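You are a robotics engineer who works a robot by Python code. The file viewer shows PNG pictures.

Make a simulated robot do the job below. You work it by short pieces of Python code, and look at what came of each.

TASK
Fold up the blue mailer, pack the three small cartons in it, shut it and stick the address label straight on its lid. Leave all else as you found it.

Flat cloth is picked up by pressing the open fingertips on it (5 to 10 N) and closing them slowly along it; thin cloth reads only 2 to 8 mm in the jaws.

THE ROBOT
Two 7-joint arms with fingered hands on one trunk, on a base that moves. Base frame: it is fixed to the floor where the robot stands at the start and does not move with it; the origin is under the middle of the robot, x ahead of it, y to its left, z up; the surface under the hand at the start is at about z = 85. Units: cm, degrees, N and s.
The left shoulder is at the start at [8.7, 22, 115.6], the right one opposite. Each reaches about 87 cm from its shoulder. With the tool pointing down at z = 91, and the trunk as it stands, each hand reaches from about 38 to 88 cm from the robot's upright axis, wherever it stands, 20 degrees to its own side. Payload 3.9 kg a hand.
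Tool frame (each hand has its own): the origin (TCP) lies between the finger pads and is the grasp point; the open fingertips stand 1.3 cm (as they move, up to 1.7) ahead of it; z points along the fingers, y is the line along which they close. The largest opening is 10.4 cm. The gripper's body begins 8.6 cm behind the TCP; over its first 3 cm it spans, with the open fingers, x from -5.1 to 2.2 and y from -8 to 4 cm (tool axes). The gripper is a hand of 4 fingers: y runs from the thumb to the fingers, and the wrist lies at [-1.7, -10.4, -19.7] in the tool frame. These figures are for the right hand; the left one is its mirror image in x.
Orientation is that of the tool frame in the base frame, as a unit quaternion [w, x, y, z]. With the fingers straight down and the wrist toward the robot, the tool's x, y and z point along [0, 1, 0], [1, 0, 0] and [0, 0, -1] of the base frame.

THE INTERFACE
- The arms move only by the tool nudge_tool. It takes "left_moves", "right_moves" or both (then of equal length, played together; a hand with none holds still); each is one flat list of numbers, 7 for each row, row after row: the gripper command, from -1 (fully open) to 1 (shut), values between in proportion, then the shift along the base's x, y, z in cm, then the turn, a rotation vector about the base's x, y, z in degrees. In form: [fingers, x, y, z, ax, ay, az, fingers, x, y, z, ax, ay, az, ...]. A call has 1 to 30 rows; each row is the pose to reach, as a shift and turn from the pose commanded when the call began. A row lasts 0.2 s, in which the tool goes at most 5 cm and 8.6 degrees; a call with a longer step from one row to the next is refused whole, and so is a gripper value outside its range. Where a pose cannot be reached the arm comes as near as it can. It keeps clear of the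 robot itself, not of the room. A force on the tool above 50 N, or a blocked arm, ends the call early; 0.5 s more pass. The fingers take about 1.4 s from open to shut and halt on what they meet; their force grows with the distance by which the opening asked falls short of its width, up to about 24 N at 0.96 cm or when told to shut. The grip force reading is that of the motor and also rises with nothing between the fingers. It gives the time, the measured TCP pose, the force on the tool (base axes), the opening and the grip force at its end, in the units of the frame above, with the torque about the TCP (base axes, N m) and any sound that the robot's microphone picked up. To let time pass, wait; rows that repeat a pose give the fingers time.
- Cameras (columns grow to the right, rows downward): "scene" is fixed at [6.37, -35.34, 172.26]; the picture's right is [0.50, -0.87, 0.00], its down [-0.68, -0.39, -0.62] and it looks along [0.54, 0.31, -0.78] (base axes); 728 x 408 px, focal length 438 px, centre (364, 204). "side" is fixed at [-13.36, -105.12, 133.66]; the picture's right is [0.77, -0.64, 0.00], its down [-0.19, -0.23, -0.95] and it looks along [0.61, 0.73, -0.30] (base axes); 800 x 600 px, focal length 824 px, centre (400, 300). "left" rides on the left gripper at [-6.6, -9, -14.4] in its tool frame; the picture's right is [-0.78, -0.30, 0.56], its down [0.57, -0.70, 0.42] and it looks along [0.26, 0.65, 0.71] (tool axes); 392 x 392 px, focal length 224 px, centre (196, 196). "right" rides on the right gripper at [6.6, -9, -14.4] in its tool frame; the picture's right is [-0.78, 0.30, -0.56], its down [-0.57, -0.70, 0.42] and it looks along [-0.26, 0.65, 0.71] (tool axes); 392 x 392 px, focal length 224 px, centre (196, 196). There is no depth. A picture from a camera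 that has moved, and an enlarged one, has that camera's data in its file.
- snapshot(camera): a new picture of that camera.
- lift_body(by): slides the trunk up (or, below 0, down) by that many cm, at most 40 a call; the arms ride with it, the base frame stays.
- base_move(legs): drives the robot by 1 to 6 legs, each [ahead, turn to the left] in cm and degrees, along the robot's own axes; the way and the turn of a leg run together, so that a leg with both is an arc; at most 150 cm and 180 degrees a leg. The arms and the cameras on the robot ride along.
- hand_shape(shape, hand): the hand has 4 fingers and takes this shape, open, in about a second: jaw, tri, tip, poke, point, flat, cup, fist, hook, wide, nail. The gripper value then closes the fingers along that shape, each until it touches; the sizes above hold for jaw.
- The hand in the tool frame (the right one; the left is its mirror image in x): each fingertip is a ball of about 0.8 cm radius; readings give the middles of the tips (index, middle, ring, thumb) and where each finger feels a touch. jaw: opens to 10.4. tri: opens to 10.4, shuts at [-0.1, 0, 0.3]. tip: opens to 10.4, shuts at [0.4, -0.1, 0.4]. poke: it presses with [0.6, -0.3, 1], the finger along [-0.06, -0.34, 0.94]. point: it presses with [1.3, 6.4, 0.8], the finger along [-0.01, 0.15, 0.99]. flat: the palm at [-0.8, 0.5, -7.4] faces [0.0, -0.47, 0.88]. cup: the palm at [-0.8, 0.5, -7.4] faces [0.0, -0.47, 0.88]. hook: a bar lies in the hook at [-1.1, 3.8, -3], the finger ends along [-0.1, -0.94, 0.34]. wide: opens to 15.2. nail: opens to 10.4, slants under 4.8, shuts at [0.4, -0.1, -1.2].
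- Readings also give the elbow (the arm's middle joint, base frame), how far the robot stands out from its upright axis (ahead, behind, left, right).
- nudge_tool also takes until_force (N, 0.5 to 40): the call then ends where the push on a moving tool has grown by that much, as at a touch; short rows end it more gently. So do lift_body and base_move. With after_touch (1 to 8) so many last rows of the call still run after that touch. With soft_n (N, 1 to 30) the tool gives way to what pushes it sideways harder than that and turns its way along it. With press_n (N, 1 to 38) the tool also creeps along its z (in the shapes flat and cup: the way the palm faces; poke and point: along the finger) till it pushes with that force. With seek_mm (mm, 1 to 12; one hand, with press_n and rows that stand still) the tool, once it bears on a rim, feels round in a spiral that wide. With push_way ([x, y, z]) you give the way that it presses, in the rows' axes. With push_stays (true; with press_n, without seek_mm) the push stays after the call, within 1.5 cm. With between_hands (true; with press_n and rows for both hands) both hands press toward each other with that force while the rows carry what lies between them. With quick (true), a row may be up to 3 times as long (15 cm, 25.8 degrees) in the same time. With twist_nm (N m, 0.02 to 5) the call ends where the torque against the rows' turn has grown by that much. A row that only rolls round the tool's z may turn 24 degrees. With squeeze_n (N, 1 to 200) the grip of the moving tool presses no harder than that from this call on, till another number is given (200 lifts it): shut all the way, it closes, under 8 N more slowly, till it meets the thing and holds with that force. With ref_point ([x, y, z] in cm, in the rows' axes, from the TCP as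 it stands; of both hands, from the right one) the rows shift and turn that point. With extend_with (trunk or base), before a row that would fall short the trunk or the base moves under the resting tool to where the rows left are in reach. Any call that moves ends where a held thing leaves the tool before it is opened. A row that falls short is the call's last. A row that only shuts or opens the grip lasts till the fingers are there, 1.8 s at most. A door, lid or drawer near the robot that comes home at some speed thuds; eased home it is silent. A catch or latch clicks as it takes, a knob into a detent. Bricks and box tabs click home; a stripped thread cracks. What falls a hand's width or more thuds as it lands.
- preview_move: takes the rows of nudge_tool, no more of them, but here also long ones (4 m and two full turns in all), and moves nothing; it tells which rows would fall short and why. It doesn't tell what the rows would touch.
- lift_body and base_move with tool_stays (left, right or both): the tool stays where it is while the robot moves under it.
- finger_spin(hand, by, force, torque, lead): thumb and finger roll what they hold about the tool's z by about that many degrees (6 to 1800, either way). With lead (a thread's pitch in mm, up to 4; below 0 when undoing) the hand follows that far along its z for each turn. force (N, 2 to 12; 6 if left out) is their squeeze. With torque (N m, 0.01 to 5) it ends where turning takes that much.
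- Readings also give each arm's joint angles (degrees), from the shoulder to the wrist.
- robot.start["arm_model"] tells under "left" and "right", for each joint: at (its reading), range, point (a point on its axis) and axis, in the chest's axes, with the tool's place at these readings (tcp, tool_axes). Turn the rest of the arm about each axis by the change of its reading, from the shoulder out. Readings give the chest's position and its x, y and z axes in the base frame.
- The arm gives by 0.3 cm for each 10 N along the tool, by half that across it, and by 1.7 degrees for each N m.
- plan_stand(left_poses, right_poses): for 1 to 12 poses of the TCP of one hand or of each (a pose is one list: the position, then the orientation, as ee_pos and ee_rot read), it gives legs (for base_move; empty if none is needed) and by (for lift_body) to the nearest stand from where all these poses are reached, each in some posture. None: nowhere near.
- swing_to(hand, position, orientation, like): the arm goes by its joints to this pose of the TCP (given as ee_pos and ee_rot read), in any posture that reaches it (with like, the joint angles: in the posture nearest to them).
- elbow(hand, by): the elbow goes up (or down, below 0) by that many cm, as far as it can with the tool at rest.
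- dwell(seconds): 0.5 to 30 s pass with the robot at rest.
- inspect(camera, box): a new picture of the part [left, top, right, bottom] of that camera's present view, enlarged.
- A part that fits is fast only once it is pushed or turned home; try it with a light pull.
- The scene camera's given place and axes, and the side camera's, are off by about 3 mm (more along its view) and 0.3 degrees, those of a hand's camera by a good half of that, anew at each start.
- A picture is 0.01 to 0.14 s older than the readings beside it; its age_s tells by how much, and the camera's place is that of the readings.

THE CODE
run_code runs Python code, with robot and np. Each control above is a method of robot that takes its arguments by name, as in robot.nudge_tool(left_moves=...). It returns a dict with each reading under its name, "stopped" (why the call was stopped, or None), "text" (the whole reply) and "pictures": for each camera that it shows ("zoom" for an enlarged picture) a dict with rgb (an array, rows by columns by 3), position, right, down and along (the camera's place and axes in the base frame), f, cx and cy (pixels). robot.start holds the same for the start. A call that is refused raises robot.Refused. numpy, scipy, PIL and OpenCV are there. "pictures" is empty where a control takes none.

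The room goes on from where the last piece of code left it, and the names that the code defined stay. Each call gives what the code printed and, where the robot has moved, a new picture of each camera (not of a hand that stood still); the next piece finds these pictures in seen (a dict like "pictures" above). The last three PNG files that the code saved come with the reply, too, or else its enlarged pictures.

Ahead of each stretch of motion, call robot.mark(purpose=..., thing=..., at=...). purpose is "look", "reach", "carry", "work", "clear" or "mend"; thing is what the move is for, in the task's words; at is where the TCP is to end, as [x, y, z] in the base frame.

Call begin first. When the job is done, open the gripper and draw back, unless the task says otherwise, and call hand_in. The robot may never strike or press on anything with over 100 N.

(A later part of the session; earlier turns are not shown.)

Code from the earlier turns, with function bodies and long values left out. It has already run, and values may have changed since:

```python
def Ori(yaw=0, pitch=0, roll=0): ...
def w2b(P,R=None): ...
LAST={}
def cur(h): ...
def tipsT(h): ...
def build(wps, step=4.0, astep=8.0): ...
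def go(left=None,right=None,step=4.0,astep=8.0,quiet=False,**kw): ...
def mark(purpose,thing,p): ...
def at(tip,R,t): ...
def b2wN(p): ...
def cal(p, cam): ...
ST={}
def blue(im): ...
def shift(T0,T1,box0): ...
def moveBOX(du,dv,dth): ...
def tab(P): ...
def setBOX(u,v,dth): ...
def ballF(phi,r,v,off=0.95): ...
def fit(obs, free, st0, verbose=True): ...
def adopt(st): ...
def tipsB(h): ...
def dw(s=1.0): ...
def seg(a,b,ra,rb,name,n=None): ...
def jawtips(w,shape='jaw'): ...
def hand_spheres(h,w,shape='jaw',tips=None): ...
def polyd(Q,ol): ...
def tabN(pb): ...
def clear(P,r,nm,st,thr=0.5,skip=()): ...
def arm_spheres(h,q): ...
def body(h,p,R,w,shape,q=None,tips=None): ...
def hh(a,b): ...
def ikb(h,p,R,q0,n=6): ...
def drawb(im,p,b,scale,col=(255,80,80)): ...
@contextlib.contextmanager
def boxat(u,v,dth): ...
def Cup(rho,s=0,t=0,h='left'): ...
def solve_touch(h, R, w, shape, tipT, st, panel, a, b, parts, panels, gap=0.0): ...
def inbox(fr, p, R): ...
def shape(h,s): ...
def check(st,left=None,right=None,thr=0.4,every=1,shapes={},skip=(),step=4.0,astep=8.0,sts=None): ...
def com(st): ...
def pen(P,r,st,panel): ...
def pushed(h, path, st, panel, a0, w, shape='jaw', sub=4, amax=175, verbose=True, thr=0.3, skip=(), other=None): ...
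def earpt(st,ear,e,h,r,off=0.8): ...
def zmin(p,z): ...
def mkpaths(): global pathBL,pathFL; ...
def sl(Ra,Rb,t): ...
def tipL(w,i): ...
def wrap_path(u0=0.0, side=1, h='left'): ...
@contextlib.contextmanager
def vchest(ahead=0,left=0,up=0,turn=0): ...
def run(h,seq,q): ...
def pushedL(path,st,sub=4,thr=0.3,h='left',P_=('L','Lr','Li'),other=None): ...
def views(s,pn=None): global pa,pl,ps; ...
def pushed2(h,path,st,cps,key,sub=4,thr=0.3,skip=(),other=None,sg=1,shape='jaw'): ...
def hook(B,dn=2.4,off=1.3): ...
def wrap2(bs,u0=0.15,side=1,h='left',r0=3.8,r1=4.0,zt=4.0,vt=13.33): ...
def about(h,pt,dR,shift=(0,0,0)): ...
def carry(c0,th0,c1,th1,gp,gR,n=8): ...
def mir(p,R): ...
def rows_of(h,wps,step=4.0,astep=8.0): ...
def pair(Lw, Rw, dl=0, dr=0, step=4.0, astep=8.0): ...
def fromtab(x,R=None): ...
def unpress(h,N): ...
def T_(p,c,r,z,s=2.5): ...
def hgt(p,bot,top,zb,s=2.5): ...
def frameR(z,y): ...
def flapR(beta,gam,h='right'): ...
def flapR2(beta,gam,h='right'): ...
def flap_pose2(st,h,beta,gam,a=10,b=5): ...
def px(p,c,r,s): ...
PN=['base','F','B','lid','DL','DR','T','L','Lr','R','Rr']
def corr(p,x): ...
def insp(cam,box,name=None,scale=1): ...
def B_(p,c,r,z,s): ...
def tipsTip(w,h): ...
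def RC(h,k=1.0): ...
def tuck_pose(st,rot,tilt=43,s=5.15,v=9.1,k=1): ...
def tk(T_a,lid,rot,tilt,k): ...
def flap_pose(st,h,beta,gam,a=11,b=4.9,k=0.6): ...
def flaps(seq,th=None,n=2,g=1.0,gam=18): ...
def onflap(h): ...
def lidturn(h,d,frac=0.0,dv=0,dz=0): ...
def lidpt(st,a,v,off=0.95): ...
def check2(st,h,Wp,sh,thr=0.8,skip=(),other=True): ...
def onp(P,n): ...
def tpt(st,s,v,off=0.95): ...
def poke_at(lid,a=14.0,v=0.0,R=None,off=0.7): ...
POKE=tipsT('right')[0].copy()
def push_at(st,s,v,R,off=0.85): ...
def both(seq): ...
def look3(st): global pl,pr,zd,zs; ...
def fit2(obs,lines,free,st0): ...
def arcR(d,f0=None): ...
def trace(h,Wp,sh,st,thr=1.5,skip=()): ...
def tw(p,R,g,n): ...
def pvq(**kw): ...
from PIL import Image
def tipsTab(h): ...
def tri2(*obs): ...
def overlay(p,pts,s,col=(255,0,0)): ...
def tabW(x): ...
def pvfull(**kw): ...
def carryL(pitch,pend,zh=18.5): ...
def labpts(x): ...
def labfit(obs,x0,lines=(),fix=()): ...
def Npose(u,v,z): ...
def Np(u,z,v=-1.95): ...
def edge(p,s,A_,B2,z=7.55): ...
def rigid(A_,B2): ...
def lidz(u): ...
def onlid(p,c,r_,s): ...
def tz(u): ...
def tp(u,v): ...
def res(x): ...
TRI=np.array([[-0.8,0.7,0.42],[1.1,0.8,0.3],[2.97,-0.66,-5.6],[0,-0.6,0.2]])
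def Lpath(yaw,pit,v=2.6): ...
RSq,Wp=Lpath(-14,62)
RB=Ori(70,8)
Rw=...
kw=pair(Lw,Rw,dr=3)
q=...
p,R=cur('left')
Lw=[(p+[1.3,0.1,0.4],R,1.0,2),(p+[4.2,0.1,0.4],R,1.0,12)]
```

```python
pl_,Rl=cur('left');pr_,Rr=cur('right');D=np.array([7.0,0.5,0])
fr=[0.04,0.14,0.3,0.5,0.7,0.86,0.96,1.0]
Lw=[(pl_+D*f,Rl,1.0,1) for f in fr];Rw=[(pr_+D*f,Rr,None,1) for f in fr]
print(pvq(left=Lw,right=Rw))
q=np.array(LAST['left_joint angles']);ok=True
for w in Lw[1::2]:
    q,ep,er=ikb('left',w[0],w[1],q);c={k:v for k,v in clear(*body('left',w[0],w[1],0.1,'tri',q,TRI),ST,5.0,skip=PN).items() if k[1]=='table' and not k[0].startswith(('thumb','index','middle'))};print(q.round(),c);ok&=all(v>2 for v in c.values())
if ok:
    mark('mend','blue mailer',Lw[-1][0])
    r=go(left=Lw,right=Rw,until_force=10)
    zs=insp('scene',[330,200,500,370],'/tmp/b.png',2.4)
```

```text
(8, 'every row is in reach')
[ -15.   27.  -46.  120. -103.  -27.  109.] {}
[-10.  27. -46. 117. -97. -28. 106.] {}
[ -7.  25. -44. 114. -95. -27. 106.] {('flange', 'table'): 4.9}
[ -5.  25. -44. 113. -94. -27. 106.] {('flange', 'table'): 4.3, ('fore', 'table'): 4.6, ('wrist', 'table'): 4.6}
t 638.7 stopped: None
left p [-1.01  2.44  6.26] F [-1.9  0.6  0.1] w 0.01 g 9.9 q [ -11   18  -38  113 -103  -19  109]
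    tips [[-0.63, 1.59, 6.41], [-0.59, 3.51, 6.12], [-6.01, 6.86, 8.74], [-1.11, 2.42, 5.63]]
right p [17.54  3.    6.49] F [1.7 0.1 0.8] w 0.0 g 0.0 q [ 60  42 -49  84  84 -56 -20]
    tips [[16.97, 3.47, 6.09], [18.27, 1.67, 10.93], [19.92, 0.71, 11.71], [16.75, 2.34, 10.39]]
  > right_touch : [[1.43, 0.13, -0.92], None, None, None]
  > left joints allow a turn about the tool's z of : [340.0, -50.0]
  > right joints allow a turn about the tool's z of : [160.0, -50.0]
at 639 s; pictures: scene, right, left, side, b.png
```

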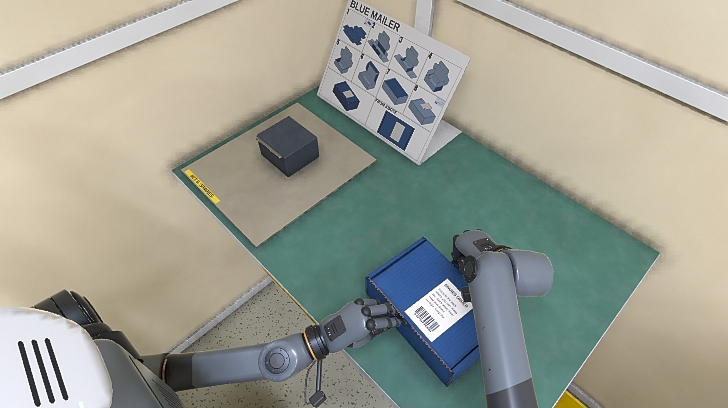

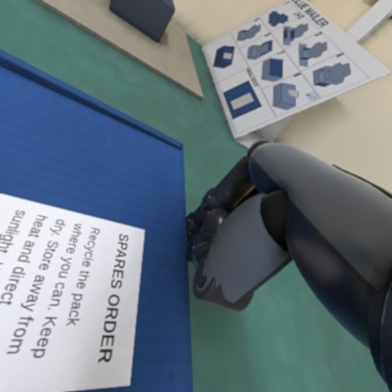

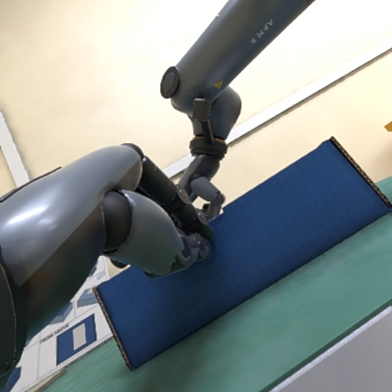

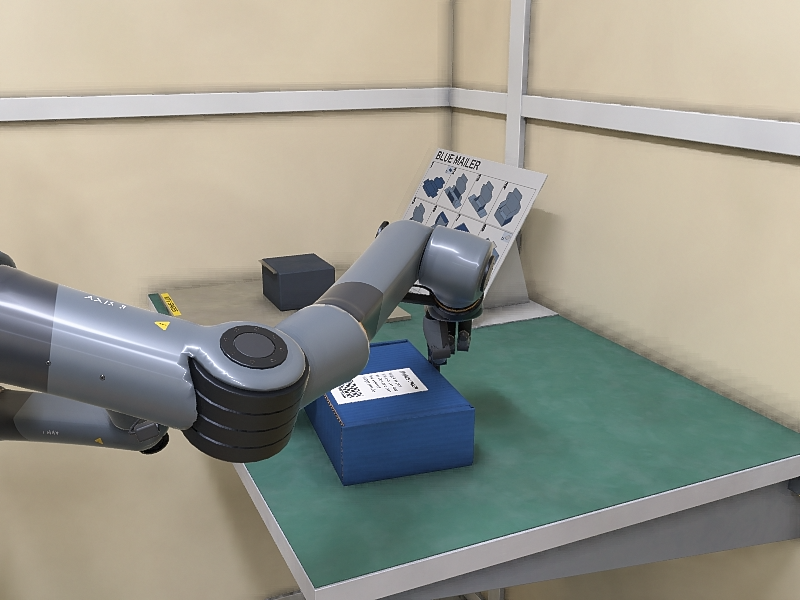

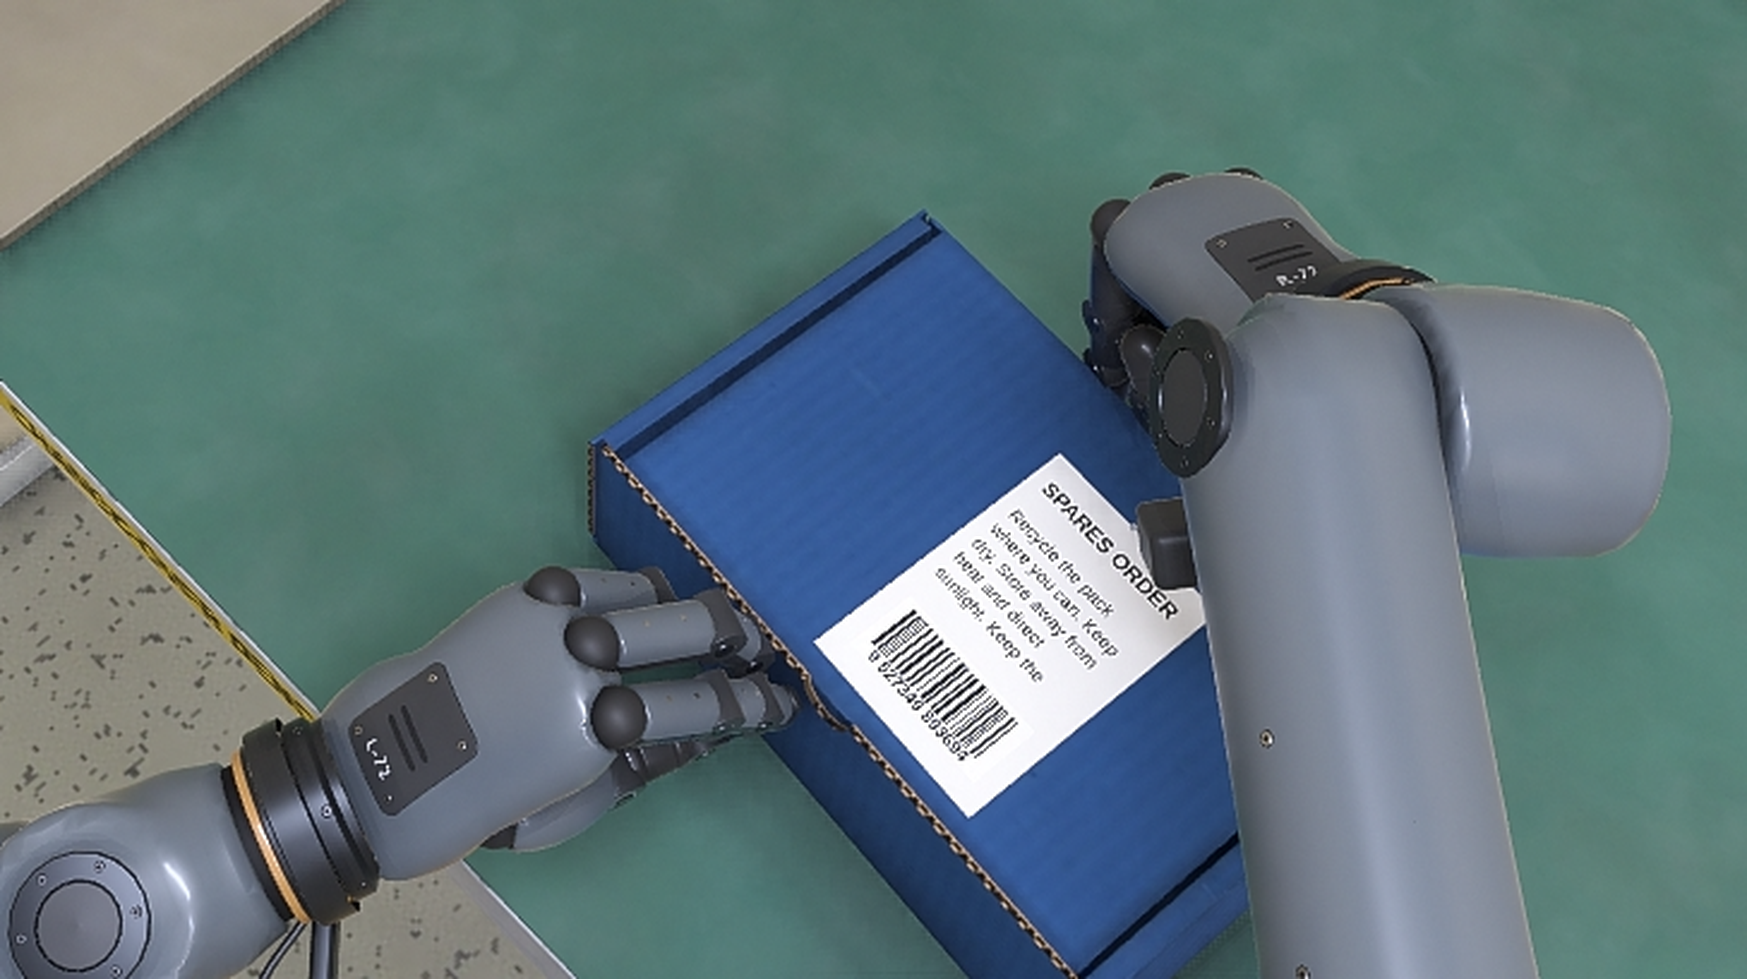

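```python
moveBOX(8.2,0.5,0);ST['B']=90;ST['lid']=92;ST['F']=90
pl_,Rl=cur('left');pr_,Rr=cur('right')
Lw=[(pl_+[-0.7,0,0.05],Rl,1.0,1),(pl_+[-2.3,0.3,0.6],Rl,1.0,2),(np.array([-13.3,5,11.0]),Ori(-11,63),1.0,2),(np.array([-14,15,17.5]),Ori(-5,66),0.2,3),(np.array([-13,25,21]),Ori(0,66),-1.0,3),(np.array([-12.8,28,21.3]),Ori(0,66),-1.0,2)]
Rw=[(pr_+[0.5,0,0.05],Rr,None,1),(pr_+[1.4,0,0.9],Rr,None,2),(pr_+[1.4,-0.5,5],Rr,None,2),(np.array([7,-7,18.0]),Ori(64,10),None,3),(np.array([1,-17,22.0]),Ori(56,14),None,3),(np.array([-0.5,-20,22.5]),Ori(54,15),None,2)]
kw=pair(Lw,Rw);print(pvq(**kw))
for h,sh,tp_ in(('left','tri',TRI),('right','poke',tipsT('right'))):
    q=np.array(LAST[h+'_joint angles']);cl={}
    for i,w in enumerate(kw[h]):
        q,ep,er=ikb(h,w[0],w[1],q);g_=w[2]
        if i>=2:
            for k,v in clear(*body(h,w[0],w[1],0.1 if (h=='right' or g_>0.9) else 10.4*(1-g_)/2,sh,q,tp_ if (h=='right' or g_>0.9) else None),ST,2.0).items(): cl[k]=min(v,cl.get(k,9))
    print(h,q.round(),cl)
```

```text
(14, 'every row is in reach')
left [-27.  40.  -2. 139. -59. -17.  91.] {('middle3', 'F'): 1.6}
right [ 26.  92.  -9. 119. 111. -51. -13.] {('index2', 'B'): 1.6, ('index3', 'B'): 1.3, ('index2', 'lid'): 1.7, ('index3', 'lid'): 1.4}
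at 639 s; pictures: scene, side
```

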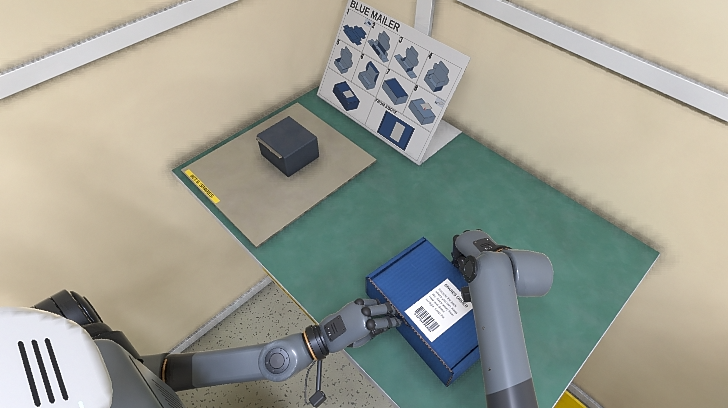

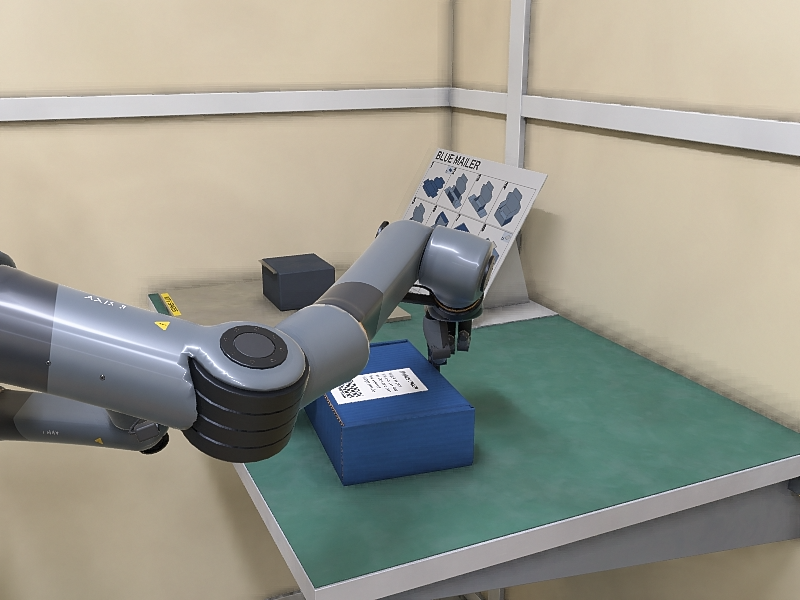

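```python
mark('clear','blue mailer',Lw[-1][0])
r=go(**kw)
zs=insp('scene',[345,225,505,395],'/tmp/b.png',2.4)
zD=insp('side',[290,330,490,500],'/tmp/a.png',2)
zR=insp('right',[0,60,220,280],'/tmp/c.png',3)
```

```text
t 642.1 stopped: None
left p [-12.87  28.03  21.29] F [0.  0.2 0.6] w 10.27 g 0.1 q [-27  34  -3 141 -50 -14  78]
    tips [[-10.23, 26.8, 26.37], [-10.12, 29.16, 26.64], [-18.11, 31.0, 22.84], [-15.22, 28.07, 15.76]]
right p [ -0.51 -20.05  22.27] F [ 0.6 -0.1  0.6] w 0.0 g 0.0 q [ 27  94 -11 120 112 -49 -12]
    tips [[-1.0, -19.53, 22.01], [-0.51, -21.95, 26.56], [0.75, -23.41, 27.3], [-1.73, -20.83, 26.04]]
  > left joints allow a turn about the tool's z of : [280.0, -70.0]
  > right joints allow a turn about the tool's z of : [160.0, -170.0]
at 642 s; pictures: scene, right, left, side, b.png, a.png, c.png
```

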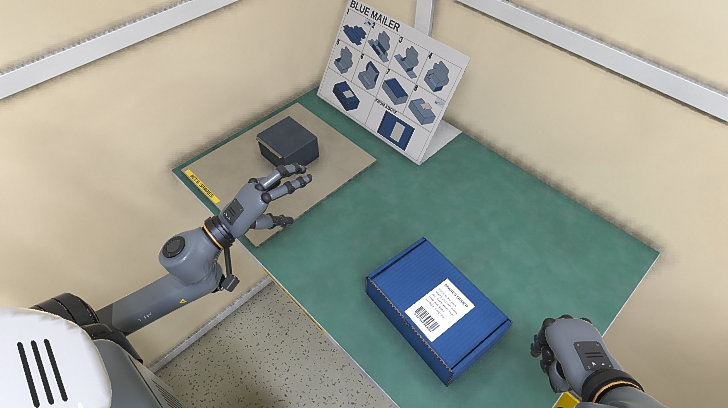

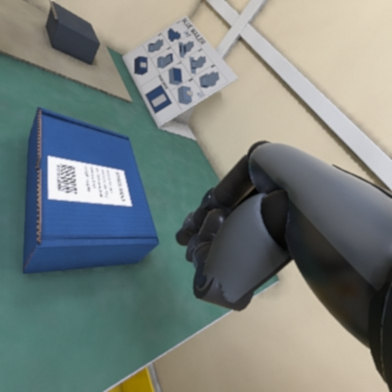

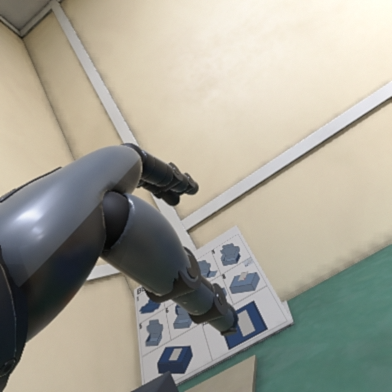

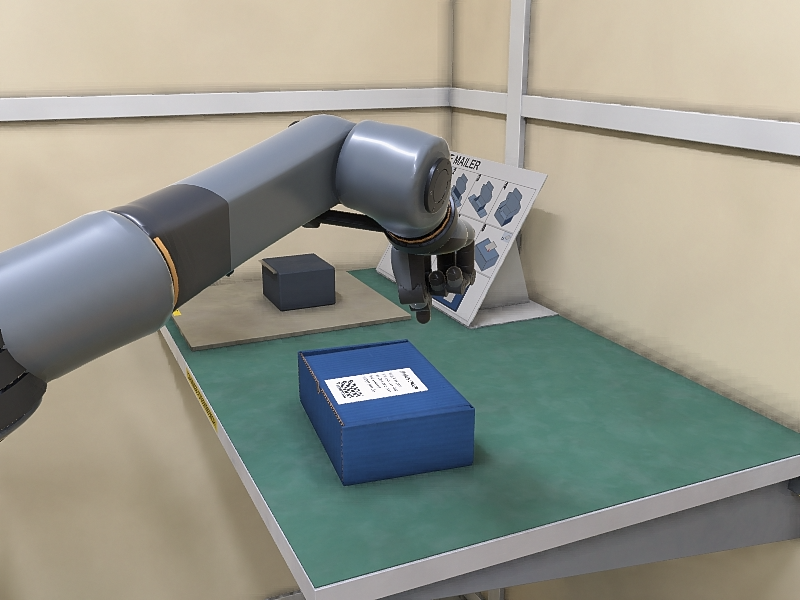

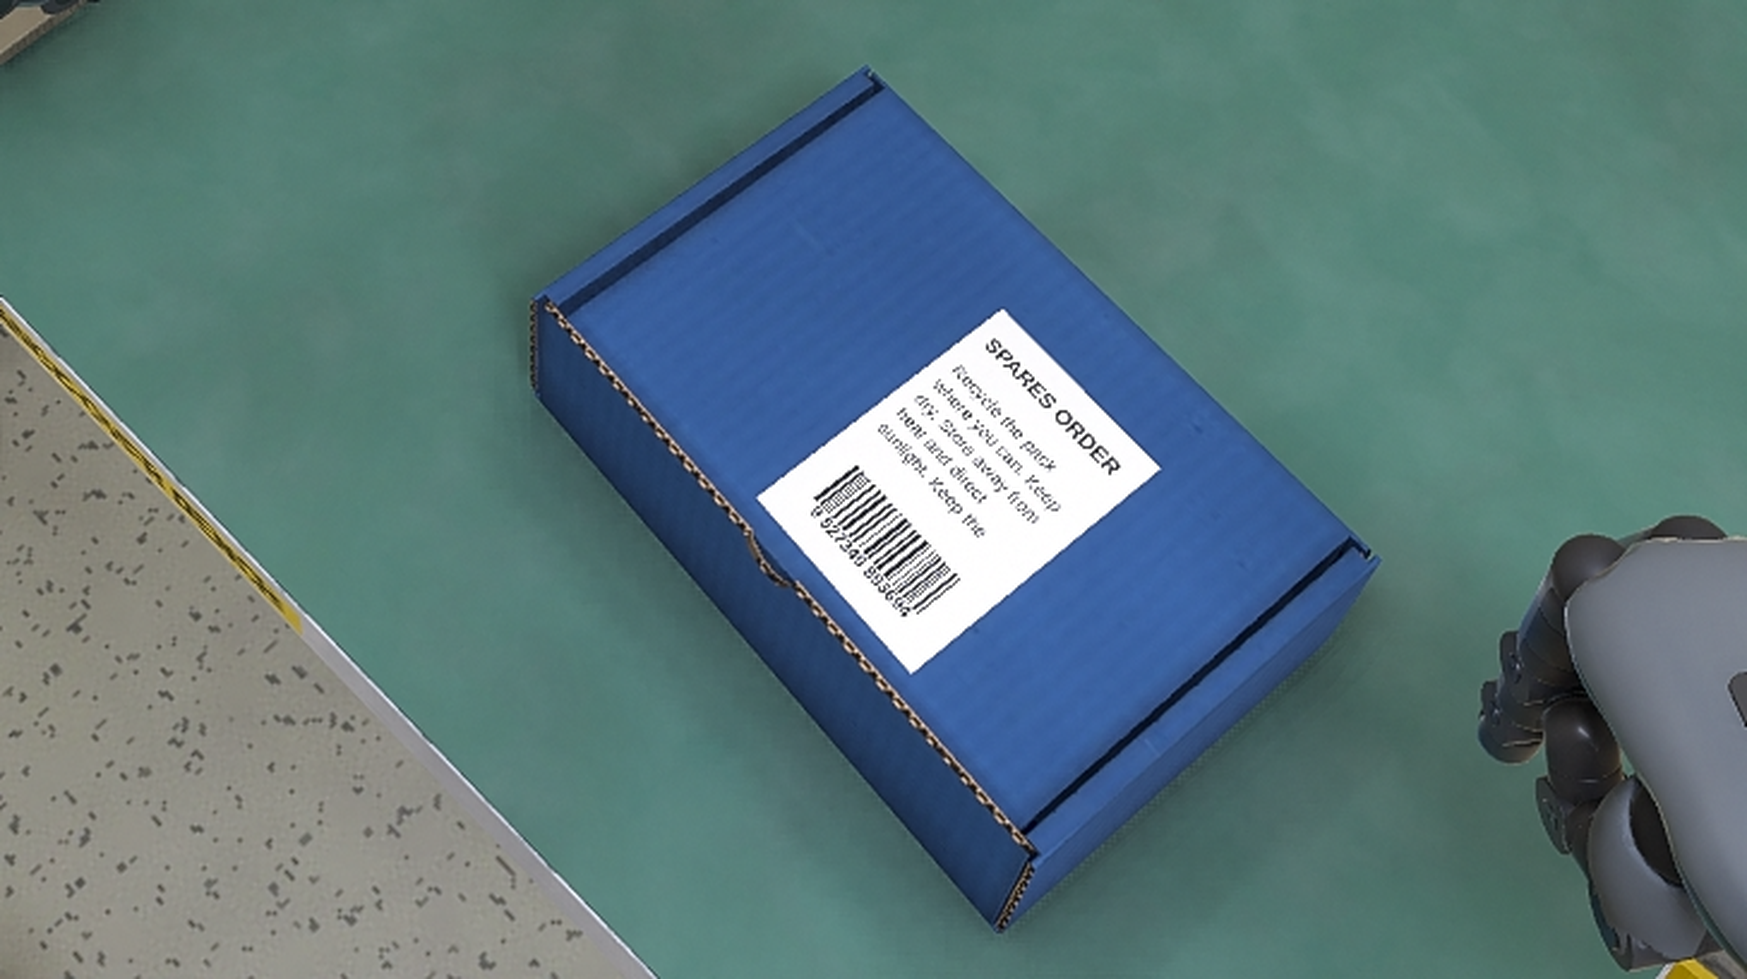

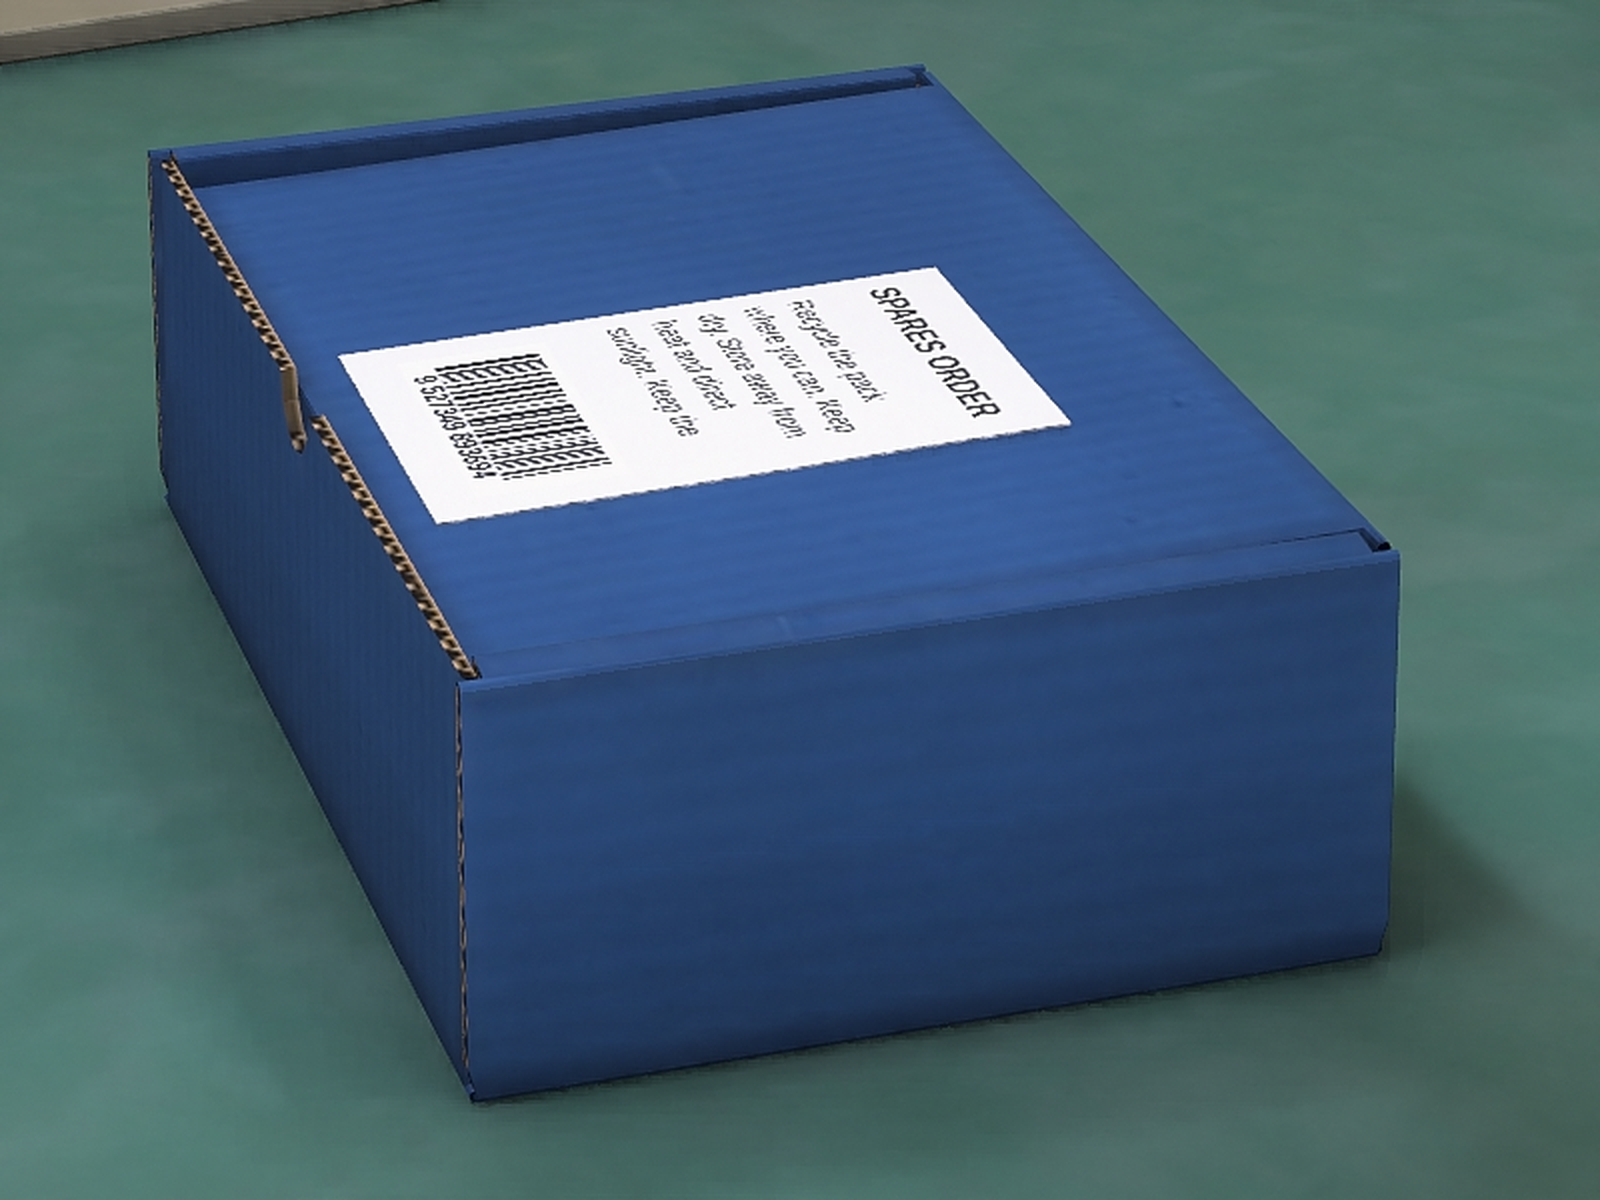

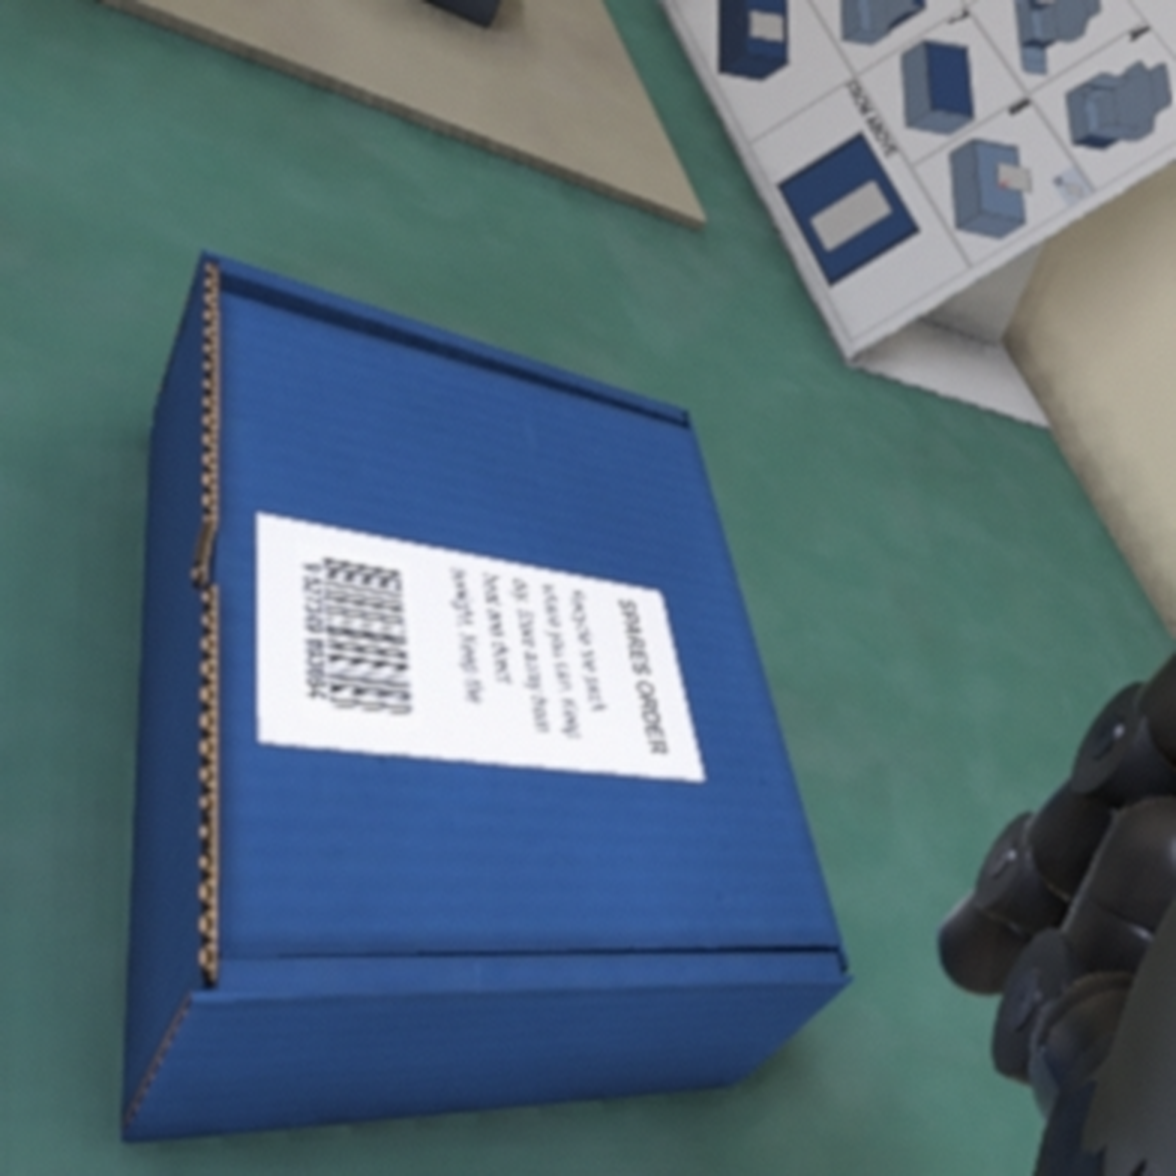

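```python
mark('clear','blue mailer',cur('right')[0])
r=shape('right','jaw');print(r['right_width'],r['left_width'],r['stopped'])
def ang2(a,b): d=b-a;return float(np.degrees(np.arctan2(d[1],d[0])))
S=lambda c,r_,z:B_(zs,c,r_,z,2.4)[:2]
FLc,FRc,NLc,NRc=S(1003,309,7.45),S(1161,469,7.45),S(757,497,7.1),S(912,675,7.1)
wLB,wLF,wRB,wRF=S(866,66,7.45),S(533,299,7.45),S(1381,560,7.45),S(1036,860,7.45)
print('label',[x.round(2).tolist() for x in(FLc,FRc,NLc,NRc)]);print('box',[x.round(2).tolist() for x in(wLB,wRB,wLF,wRF)])
la=np.mean([ang2(NLc,FLc),ang2(NRc,FRc),ang2(FRc,FLc)-90,ang2(NRc,NLc)-90]);ba=np.mean([ang2(wLF,wLB),ang2(wRF,wRB),ang2(wRB,wLB)-90,ang2(wRF,wLF)-90])
print('label angle to box',round(la-ba,2),'centre offset',((FLc+FRc+NLc+NRc)/4-(wLB+wLF+wRB+wRF)/4).round(2))
a=robot.start['pictures'];s1=robot.snapshot(camera='scene')['pictures']['scene']['rgb'];d1=robot.snapshot(camera='side')['pictures']['side']['rgb']
Image.fromarray(np.vstack([a['scene']['rgb'],s1])).resize((1092,1224),Image.LANCZOS).save('/tmp/a.png')
Image.fromarray(np.hstack([a['side']['rgb'],d1])).save('/tmp/b.png')
zs2=insp('scene',[345,225,505,395],'/tmp/c.png',2)
```

```text
9.14 10.36 None
label [[4.93, 1.71], [4.81, -5.96], [-6.53, 1.9], [-6.67, -5.81]]
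box [[8.2, 12.29], [8.15, -12.72], [-7.93, 12.34], [-7.83, -12.46]]
label angle to box -0.65 centre offset [-1.02 -1.9 ]
at 643 s; pictures: scene, right, side, a.png, b.png, c.png
```

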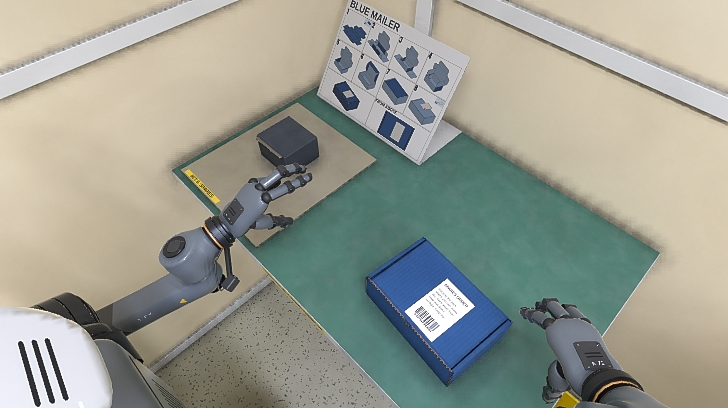

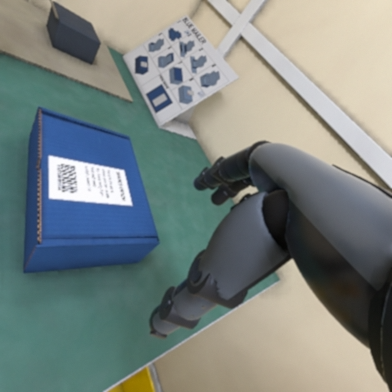

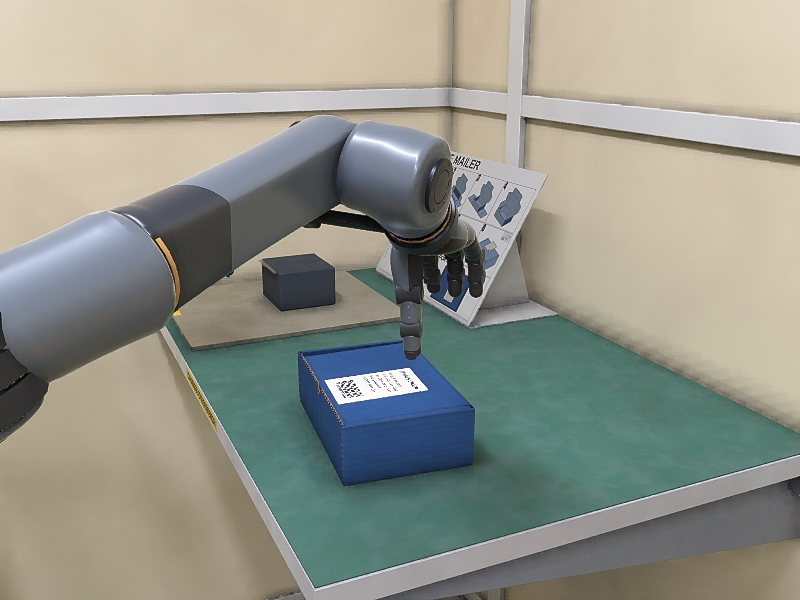

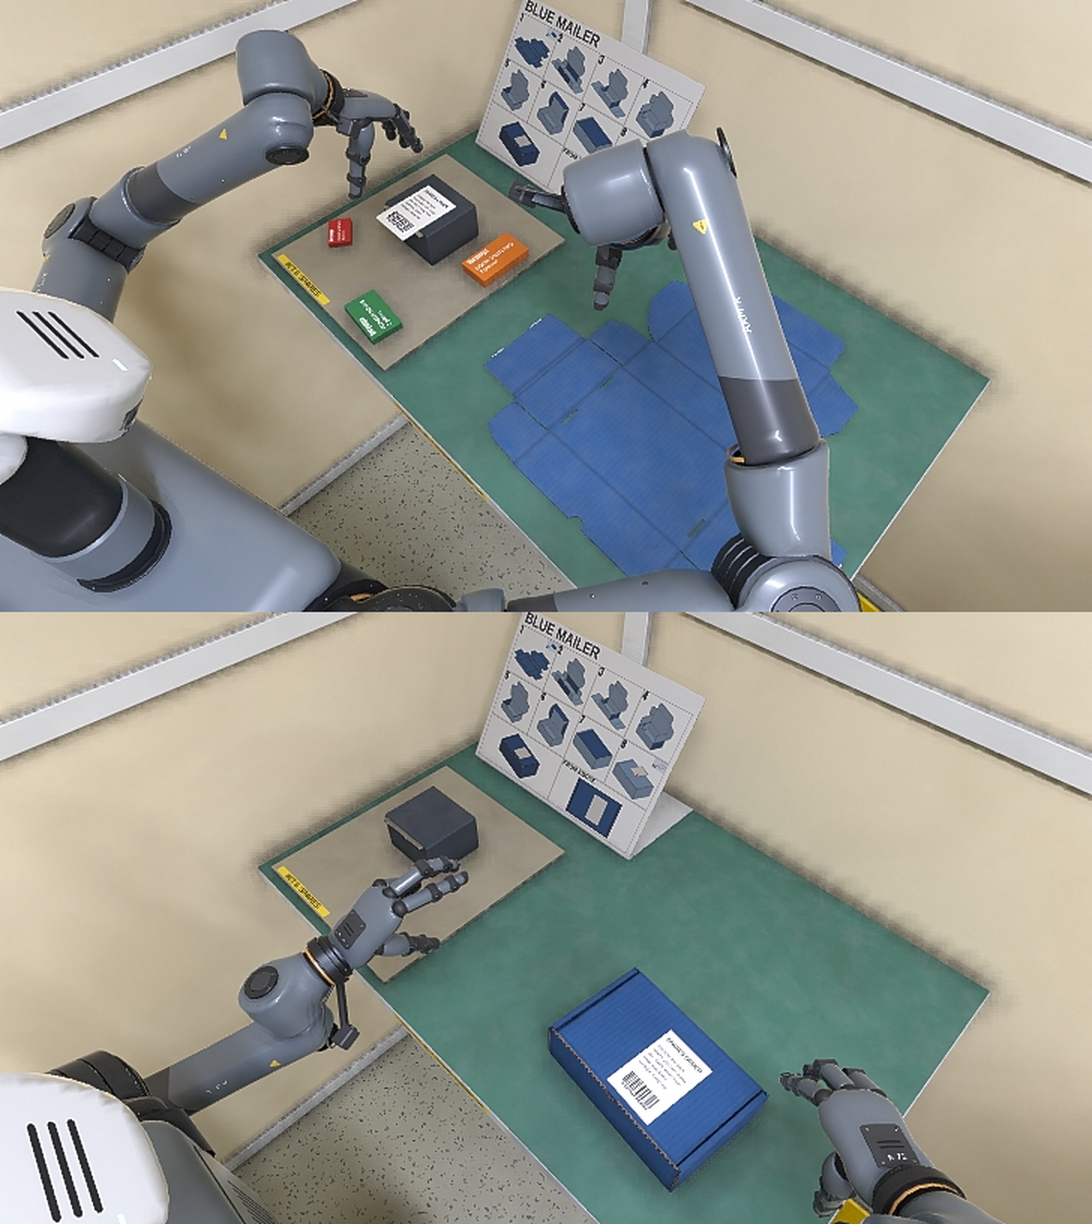

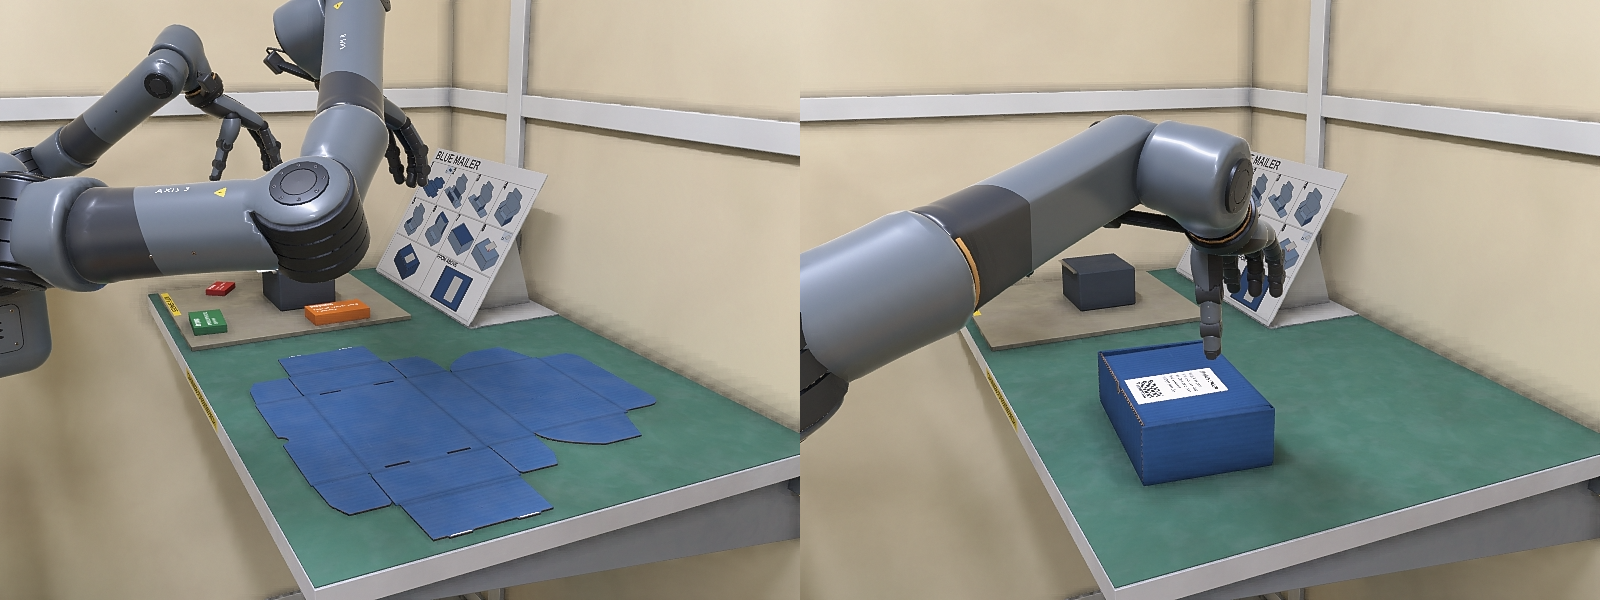

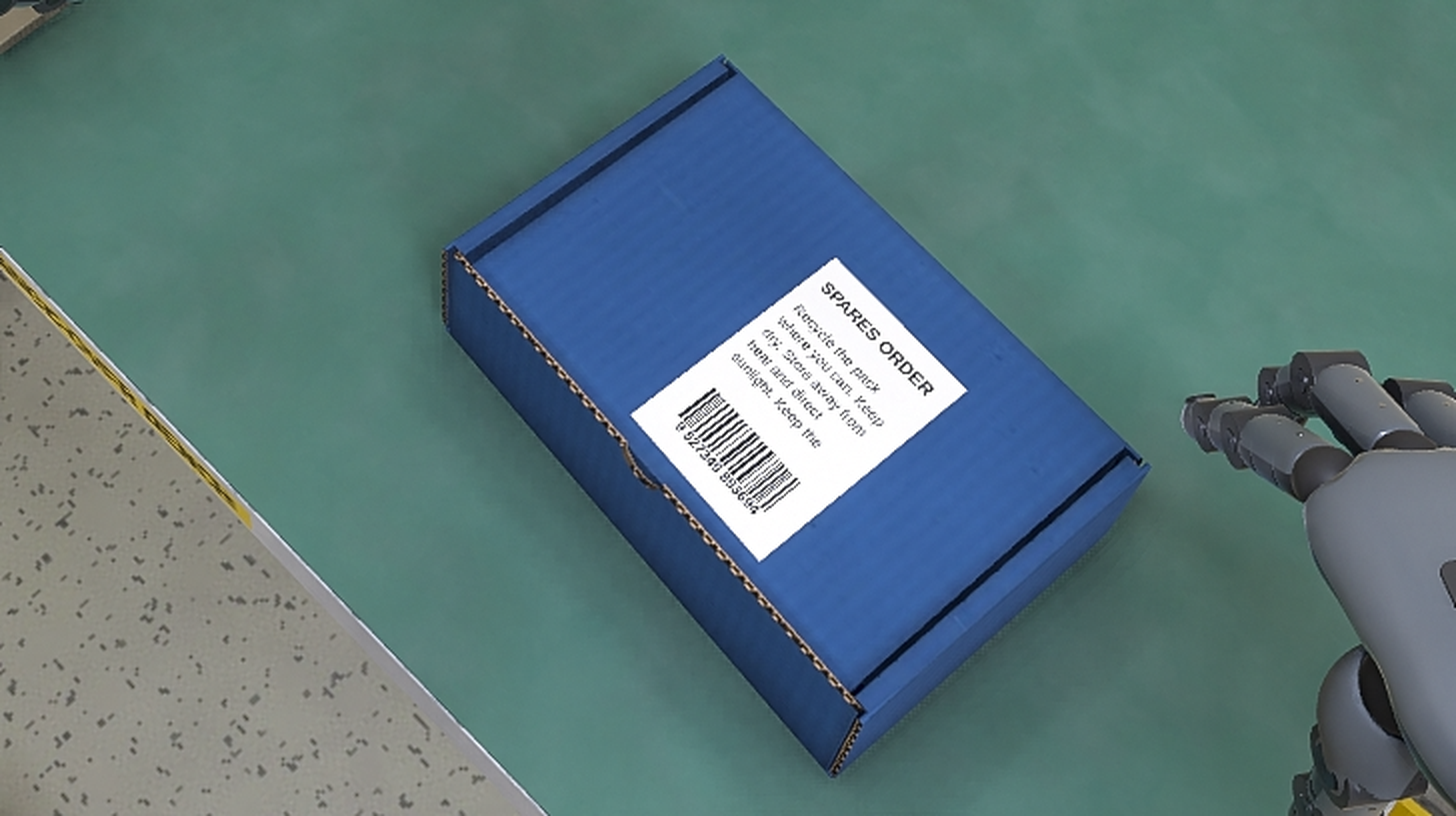

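Request:
hand_in()

```text
Handed in.
```

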